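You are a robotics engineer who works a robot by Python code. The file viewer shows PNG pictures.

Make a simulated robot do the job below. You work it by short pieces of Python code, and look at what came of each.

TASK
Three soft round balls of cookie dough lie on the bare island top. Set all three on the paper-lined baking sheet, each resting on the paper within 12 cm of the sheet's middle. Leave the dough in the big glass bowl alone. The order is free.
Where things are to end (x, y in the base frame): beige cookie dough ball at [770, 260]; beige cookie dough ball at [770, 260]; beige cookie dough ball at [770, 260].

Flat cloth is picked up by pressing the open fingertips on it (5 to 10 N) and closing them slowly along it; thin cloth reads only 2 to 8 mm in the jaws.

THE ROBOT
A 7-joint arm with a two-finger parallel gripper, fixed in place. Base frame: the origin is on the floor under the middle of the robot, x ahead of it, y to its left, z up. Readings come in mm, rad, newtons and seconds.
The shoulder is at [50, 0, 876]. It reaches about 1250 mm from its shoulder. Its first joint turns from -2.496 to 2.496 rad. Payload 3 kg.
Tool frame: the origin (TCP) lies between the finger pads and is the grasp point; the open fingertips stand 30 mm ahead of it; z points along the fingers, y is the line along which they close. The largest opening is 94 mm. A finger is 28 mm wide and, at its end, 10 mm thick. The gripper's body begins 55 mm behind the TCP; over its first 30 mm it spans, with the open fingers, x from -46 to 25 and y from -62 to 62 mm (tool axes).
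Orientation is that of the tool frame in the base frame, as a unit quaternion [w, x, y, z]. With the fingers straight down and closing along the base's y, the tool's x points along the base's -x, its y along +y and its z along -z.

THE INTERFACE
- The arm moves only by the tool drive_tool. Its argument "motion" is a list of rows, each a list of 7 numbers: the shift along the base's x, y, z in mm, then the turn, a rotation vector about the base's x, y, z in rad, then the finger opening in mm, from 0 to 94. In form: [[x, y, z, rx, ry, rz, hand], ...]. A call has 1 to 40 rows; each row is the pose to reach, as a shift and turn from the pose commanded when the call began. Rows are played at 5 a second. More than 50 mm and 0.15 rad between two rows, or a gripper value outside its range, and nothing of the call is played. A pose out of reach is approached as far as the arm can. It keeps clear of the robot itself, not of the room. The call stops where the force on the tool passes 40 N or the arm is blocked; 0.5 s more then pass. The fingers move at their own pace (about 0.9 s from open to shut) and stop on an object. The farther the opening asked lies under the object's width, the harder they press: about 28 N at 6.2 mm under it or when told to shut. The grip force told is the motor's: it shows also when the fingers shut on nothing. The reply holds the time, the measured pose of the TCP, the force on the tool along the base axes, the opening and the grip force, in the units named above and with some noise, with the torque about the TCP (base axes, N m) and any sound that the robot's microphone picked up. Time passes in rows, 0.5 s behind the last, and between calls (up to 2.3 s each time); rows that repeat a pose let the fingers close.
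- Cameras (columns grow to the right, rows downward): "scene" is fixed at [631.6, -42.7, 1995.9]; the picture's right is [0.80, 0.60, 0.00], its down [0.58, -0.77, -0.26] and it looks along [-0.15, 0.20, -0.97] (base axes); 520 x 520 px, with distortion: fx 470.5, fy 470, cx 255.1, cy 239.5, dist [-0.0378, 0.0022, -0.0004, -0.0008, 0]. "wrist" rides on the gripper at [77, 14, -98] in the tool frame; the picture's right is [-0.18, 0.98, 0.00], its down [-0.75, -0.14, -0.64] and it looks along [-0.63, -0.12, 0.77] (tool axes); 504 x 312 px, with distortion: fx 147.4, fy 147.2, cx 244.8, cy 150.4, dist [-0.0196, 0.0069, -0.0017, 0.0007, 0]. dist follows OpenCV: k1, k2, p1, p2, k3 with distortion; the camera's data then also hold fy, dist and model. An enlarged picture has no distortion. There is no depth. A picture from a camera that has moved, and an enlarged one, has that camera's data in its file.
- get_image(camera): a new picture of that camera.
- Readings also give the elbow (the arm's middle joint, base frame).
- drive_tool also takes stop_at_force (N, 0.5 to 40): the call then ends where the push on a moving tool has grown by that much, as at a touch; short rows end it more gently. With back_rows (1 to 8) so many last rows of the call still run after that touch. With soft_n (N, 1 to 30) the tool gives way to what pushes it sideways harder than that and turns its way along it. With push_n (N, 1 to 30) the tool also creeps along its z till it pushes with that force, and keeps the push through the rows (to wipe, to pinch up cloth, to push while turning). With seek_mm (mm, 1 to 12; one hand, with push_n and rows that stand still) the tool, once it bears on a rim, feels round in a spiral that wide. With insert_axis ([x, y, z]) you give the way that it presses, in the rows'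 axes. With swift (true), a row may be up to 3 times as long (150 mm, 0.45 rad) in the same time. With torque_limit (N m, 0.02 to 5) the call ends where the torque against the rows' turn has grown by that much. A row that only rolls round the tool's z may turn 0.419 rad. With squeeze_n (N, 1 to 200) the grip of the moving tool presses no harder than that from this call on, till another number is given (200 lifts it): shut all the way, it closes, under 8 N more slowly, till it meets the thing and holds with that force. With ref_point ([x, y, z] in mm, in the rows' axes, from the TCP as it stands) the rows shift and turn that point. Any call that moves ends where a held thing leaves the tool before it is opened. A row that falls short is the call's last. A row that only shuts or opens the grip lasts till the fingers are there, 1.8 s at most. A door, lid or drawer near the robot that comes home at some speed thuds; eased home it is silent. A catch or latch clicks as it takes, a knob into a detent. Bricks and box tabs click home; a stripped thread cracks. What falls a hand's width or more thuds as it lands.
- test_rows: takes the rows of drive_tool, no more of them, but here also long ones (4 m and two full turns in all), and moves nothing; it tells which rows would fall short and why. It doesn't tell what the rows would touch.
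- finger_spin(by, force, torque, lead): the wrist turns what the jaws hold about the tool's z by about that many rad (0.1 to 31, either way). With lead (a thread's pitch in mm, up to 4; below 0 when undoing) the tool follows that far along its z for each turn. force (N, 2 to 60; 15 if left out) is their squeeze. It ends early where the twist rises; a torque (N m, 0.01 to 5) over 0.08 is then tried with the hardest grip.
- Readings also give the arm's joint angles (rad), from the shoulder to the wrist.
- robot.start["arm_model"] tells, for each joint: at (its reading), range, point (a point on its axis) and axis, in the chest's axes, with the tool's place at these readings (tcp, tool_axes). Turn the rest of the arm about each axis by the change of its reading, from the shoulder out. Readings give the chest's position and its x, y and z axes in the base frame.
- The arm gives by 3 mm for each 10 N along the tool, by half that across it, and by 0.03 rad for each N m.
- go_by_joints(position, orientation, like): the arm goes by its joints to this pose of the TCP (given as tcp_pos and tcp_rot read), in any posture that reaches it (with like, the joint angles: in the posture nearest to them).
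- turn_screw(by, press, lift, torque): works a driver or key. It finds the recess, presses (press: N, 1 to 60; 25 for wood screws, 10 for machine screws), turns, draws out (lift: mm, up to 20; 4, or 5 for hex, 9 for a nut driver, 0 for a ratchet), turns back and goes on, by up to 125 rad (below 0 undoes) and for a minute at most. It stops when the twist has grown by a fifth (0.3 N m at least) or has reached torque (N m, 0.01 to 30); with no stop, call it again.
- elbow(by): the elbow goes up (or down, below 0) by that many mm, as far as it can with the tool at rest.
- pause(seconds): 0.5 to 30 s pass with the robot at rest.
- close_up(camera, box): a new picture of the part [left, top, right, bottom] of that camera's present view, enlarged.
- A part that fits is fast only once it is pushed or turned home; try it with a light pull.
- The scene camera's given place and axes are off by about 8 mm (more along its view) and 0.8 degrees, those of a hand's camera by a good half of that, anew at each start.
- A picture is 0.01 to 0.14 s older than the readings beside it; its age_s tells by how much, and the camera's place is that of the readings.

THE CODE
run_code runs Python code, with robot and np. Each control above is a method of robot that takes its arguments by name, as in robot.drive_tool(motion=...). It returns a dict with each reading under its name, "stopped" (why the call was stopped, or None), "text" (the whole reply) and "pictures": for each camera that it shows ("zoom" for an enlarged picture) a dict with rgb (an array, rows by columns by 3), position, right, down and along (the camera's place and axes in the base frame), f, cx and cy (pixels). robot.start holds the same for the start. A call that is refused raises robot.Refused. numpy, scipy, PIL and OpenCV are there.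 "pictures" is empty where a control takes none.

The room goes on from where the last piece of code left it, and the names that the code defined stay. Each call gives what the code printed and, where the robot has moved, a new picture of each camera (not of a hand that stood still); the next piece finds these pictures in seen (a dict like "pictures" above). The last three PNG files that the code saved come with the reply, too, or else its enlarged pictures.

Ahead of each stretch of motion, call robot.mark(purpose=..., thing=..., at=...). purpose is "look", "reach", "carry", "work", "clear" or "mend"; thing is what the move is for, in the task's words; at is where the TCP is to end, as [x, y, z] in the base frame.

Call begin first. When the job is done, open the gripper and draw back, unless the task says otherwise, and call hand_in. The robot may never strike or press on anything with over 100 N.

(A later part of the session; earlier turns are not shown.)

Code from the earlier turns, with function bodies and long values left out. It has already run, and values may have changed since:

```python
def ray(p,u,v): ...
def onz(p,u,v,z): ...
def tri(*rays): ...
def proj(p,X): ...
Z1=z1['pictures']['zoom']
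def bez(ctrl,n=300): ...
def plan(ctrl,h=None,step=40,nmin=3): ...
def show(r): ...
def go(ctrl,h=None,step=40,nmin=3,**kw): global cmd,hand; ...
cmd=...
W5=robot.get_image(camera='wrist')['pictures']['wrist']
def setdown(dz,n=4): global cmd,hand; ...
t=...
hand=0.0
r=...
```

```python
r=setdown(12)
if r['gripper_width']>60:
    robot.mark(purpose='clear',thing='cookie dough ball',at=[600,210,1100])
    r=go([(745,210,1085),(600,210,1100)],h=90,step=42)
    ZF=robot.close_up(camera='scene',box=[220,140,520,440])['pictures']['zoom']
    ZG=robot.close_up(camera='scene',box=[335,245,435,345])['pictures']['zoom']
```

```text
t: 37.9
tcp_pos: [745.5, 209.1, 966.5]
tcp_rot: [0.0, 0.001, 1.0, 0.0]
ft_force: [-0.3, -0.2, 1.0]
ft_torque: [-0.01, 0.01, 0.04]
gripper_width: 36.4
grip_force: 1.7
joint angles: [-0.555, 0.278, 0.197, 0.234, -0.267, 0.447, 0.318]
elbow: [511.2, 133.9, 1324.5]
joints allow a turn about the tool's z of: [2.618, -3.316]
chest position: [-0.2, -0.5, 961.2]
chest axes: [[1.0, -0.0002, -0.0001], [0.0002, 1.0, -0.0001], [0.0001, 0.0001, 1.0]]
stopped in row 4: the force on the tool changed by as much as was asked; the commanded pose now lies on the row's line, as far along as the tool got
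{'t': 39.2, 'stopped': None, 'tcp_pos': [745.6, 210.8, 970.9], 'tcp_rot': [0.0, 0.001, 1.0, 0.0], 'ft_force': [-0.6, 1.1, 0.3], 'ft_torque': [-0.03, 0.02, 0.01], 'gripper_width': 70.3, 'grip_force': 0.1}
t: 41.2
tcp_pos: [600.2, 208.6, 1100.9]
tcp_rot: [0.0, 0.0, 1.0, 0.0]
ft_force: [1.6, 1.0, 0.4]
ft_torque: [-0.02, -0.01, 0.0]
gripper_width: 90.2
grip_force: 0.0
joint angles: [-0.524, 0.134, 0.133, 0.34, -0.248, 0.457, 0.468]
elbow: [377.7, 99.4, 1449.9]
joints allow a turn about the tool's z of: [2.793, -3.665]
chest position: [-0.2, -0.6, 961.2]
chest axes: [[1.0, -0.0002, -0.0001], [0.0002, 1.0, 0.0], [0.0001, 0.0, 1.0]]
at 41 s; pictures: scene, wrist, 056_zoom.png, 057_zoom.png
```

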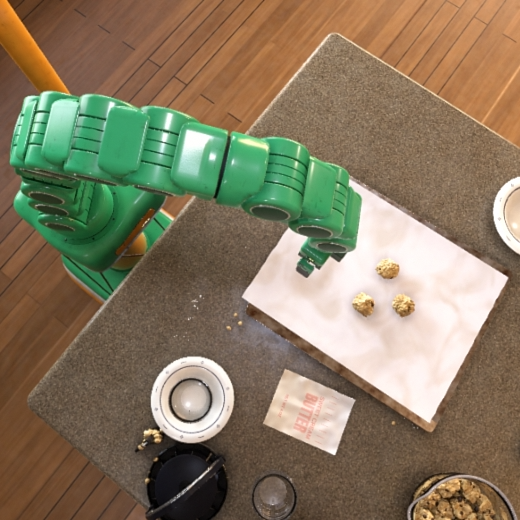

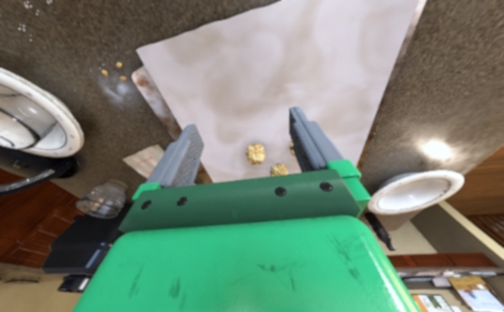

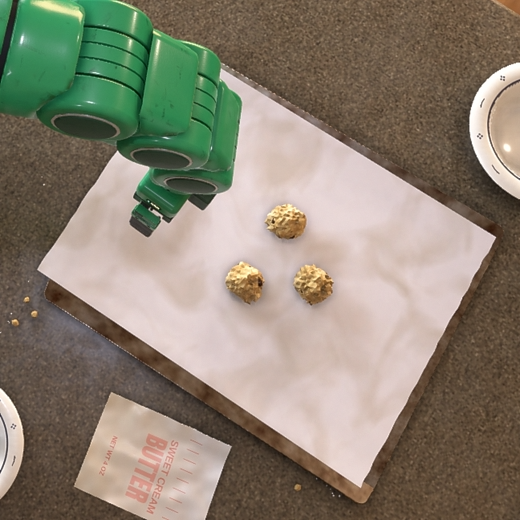

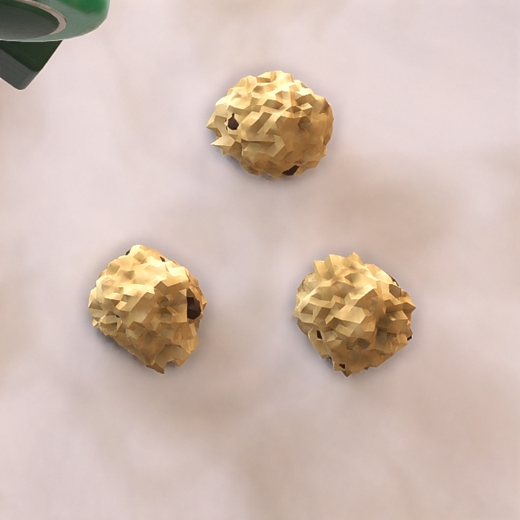

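```python
for uv in [(353,313),(272,125),(147,309)]:
    X=onz(ZG,*uv,948);print(X.round(0),round(float(np.hypot(X[0]-770,X[1]-260))))
```

```text
[820. 256. 948.] 50
[746. 304. 948.] 50
[748. 204. 948.] 61
at 41 s; pictures: none, as the robot has not moved
```

Request:
hand_in()

```text
Handed in.
```

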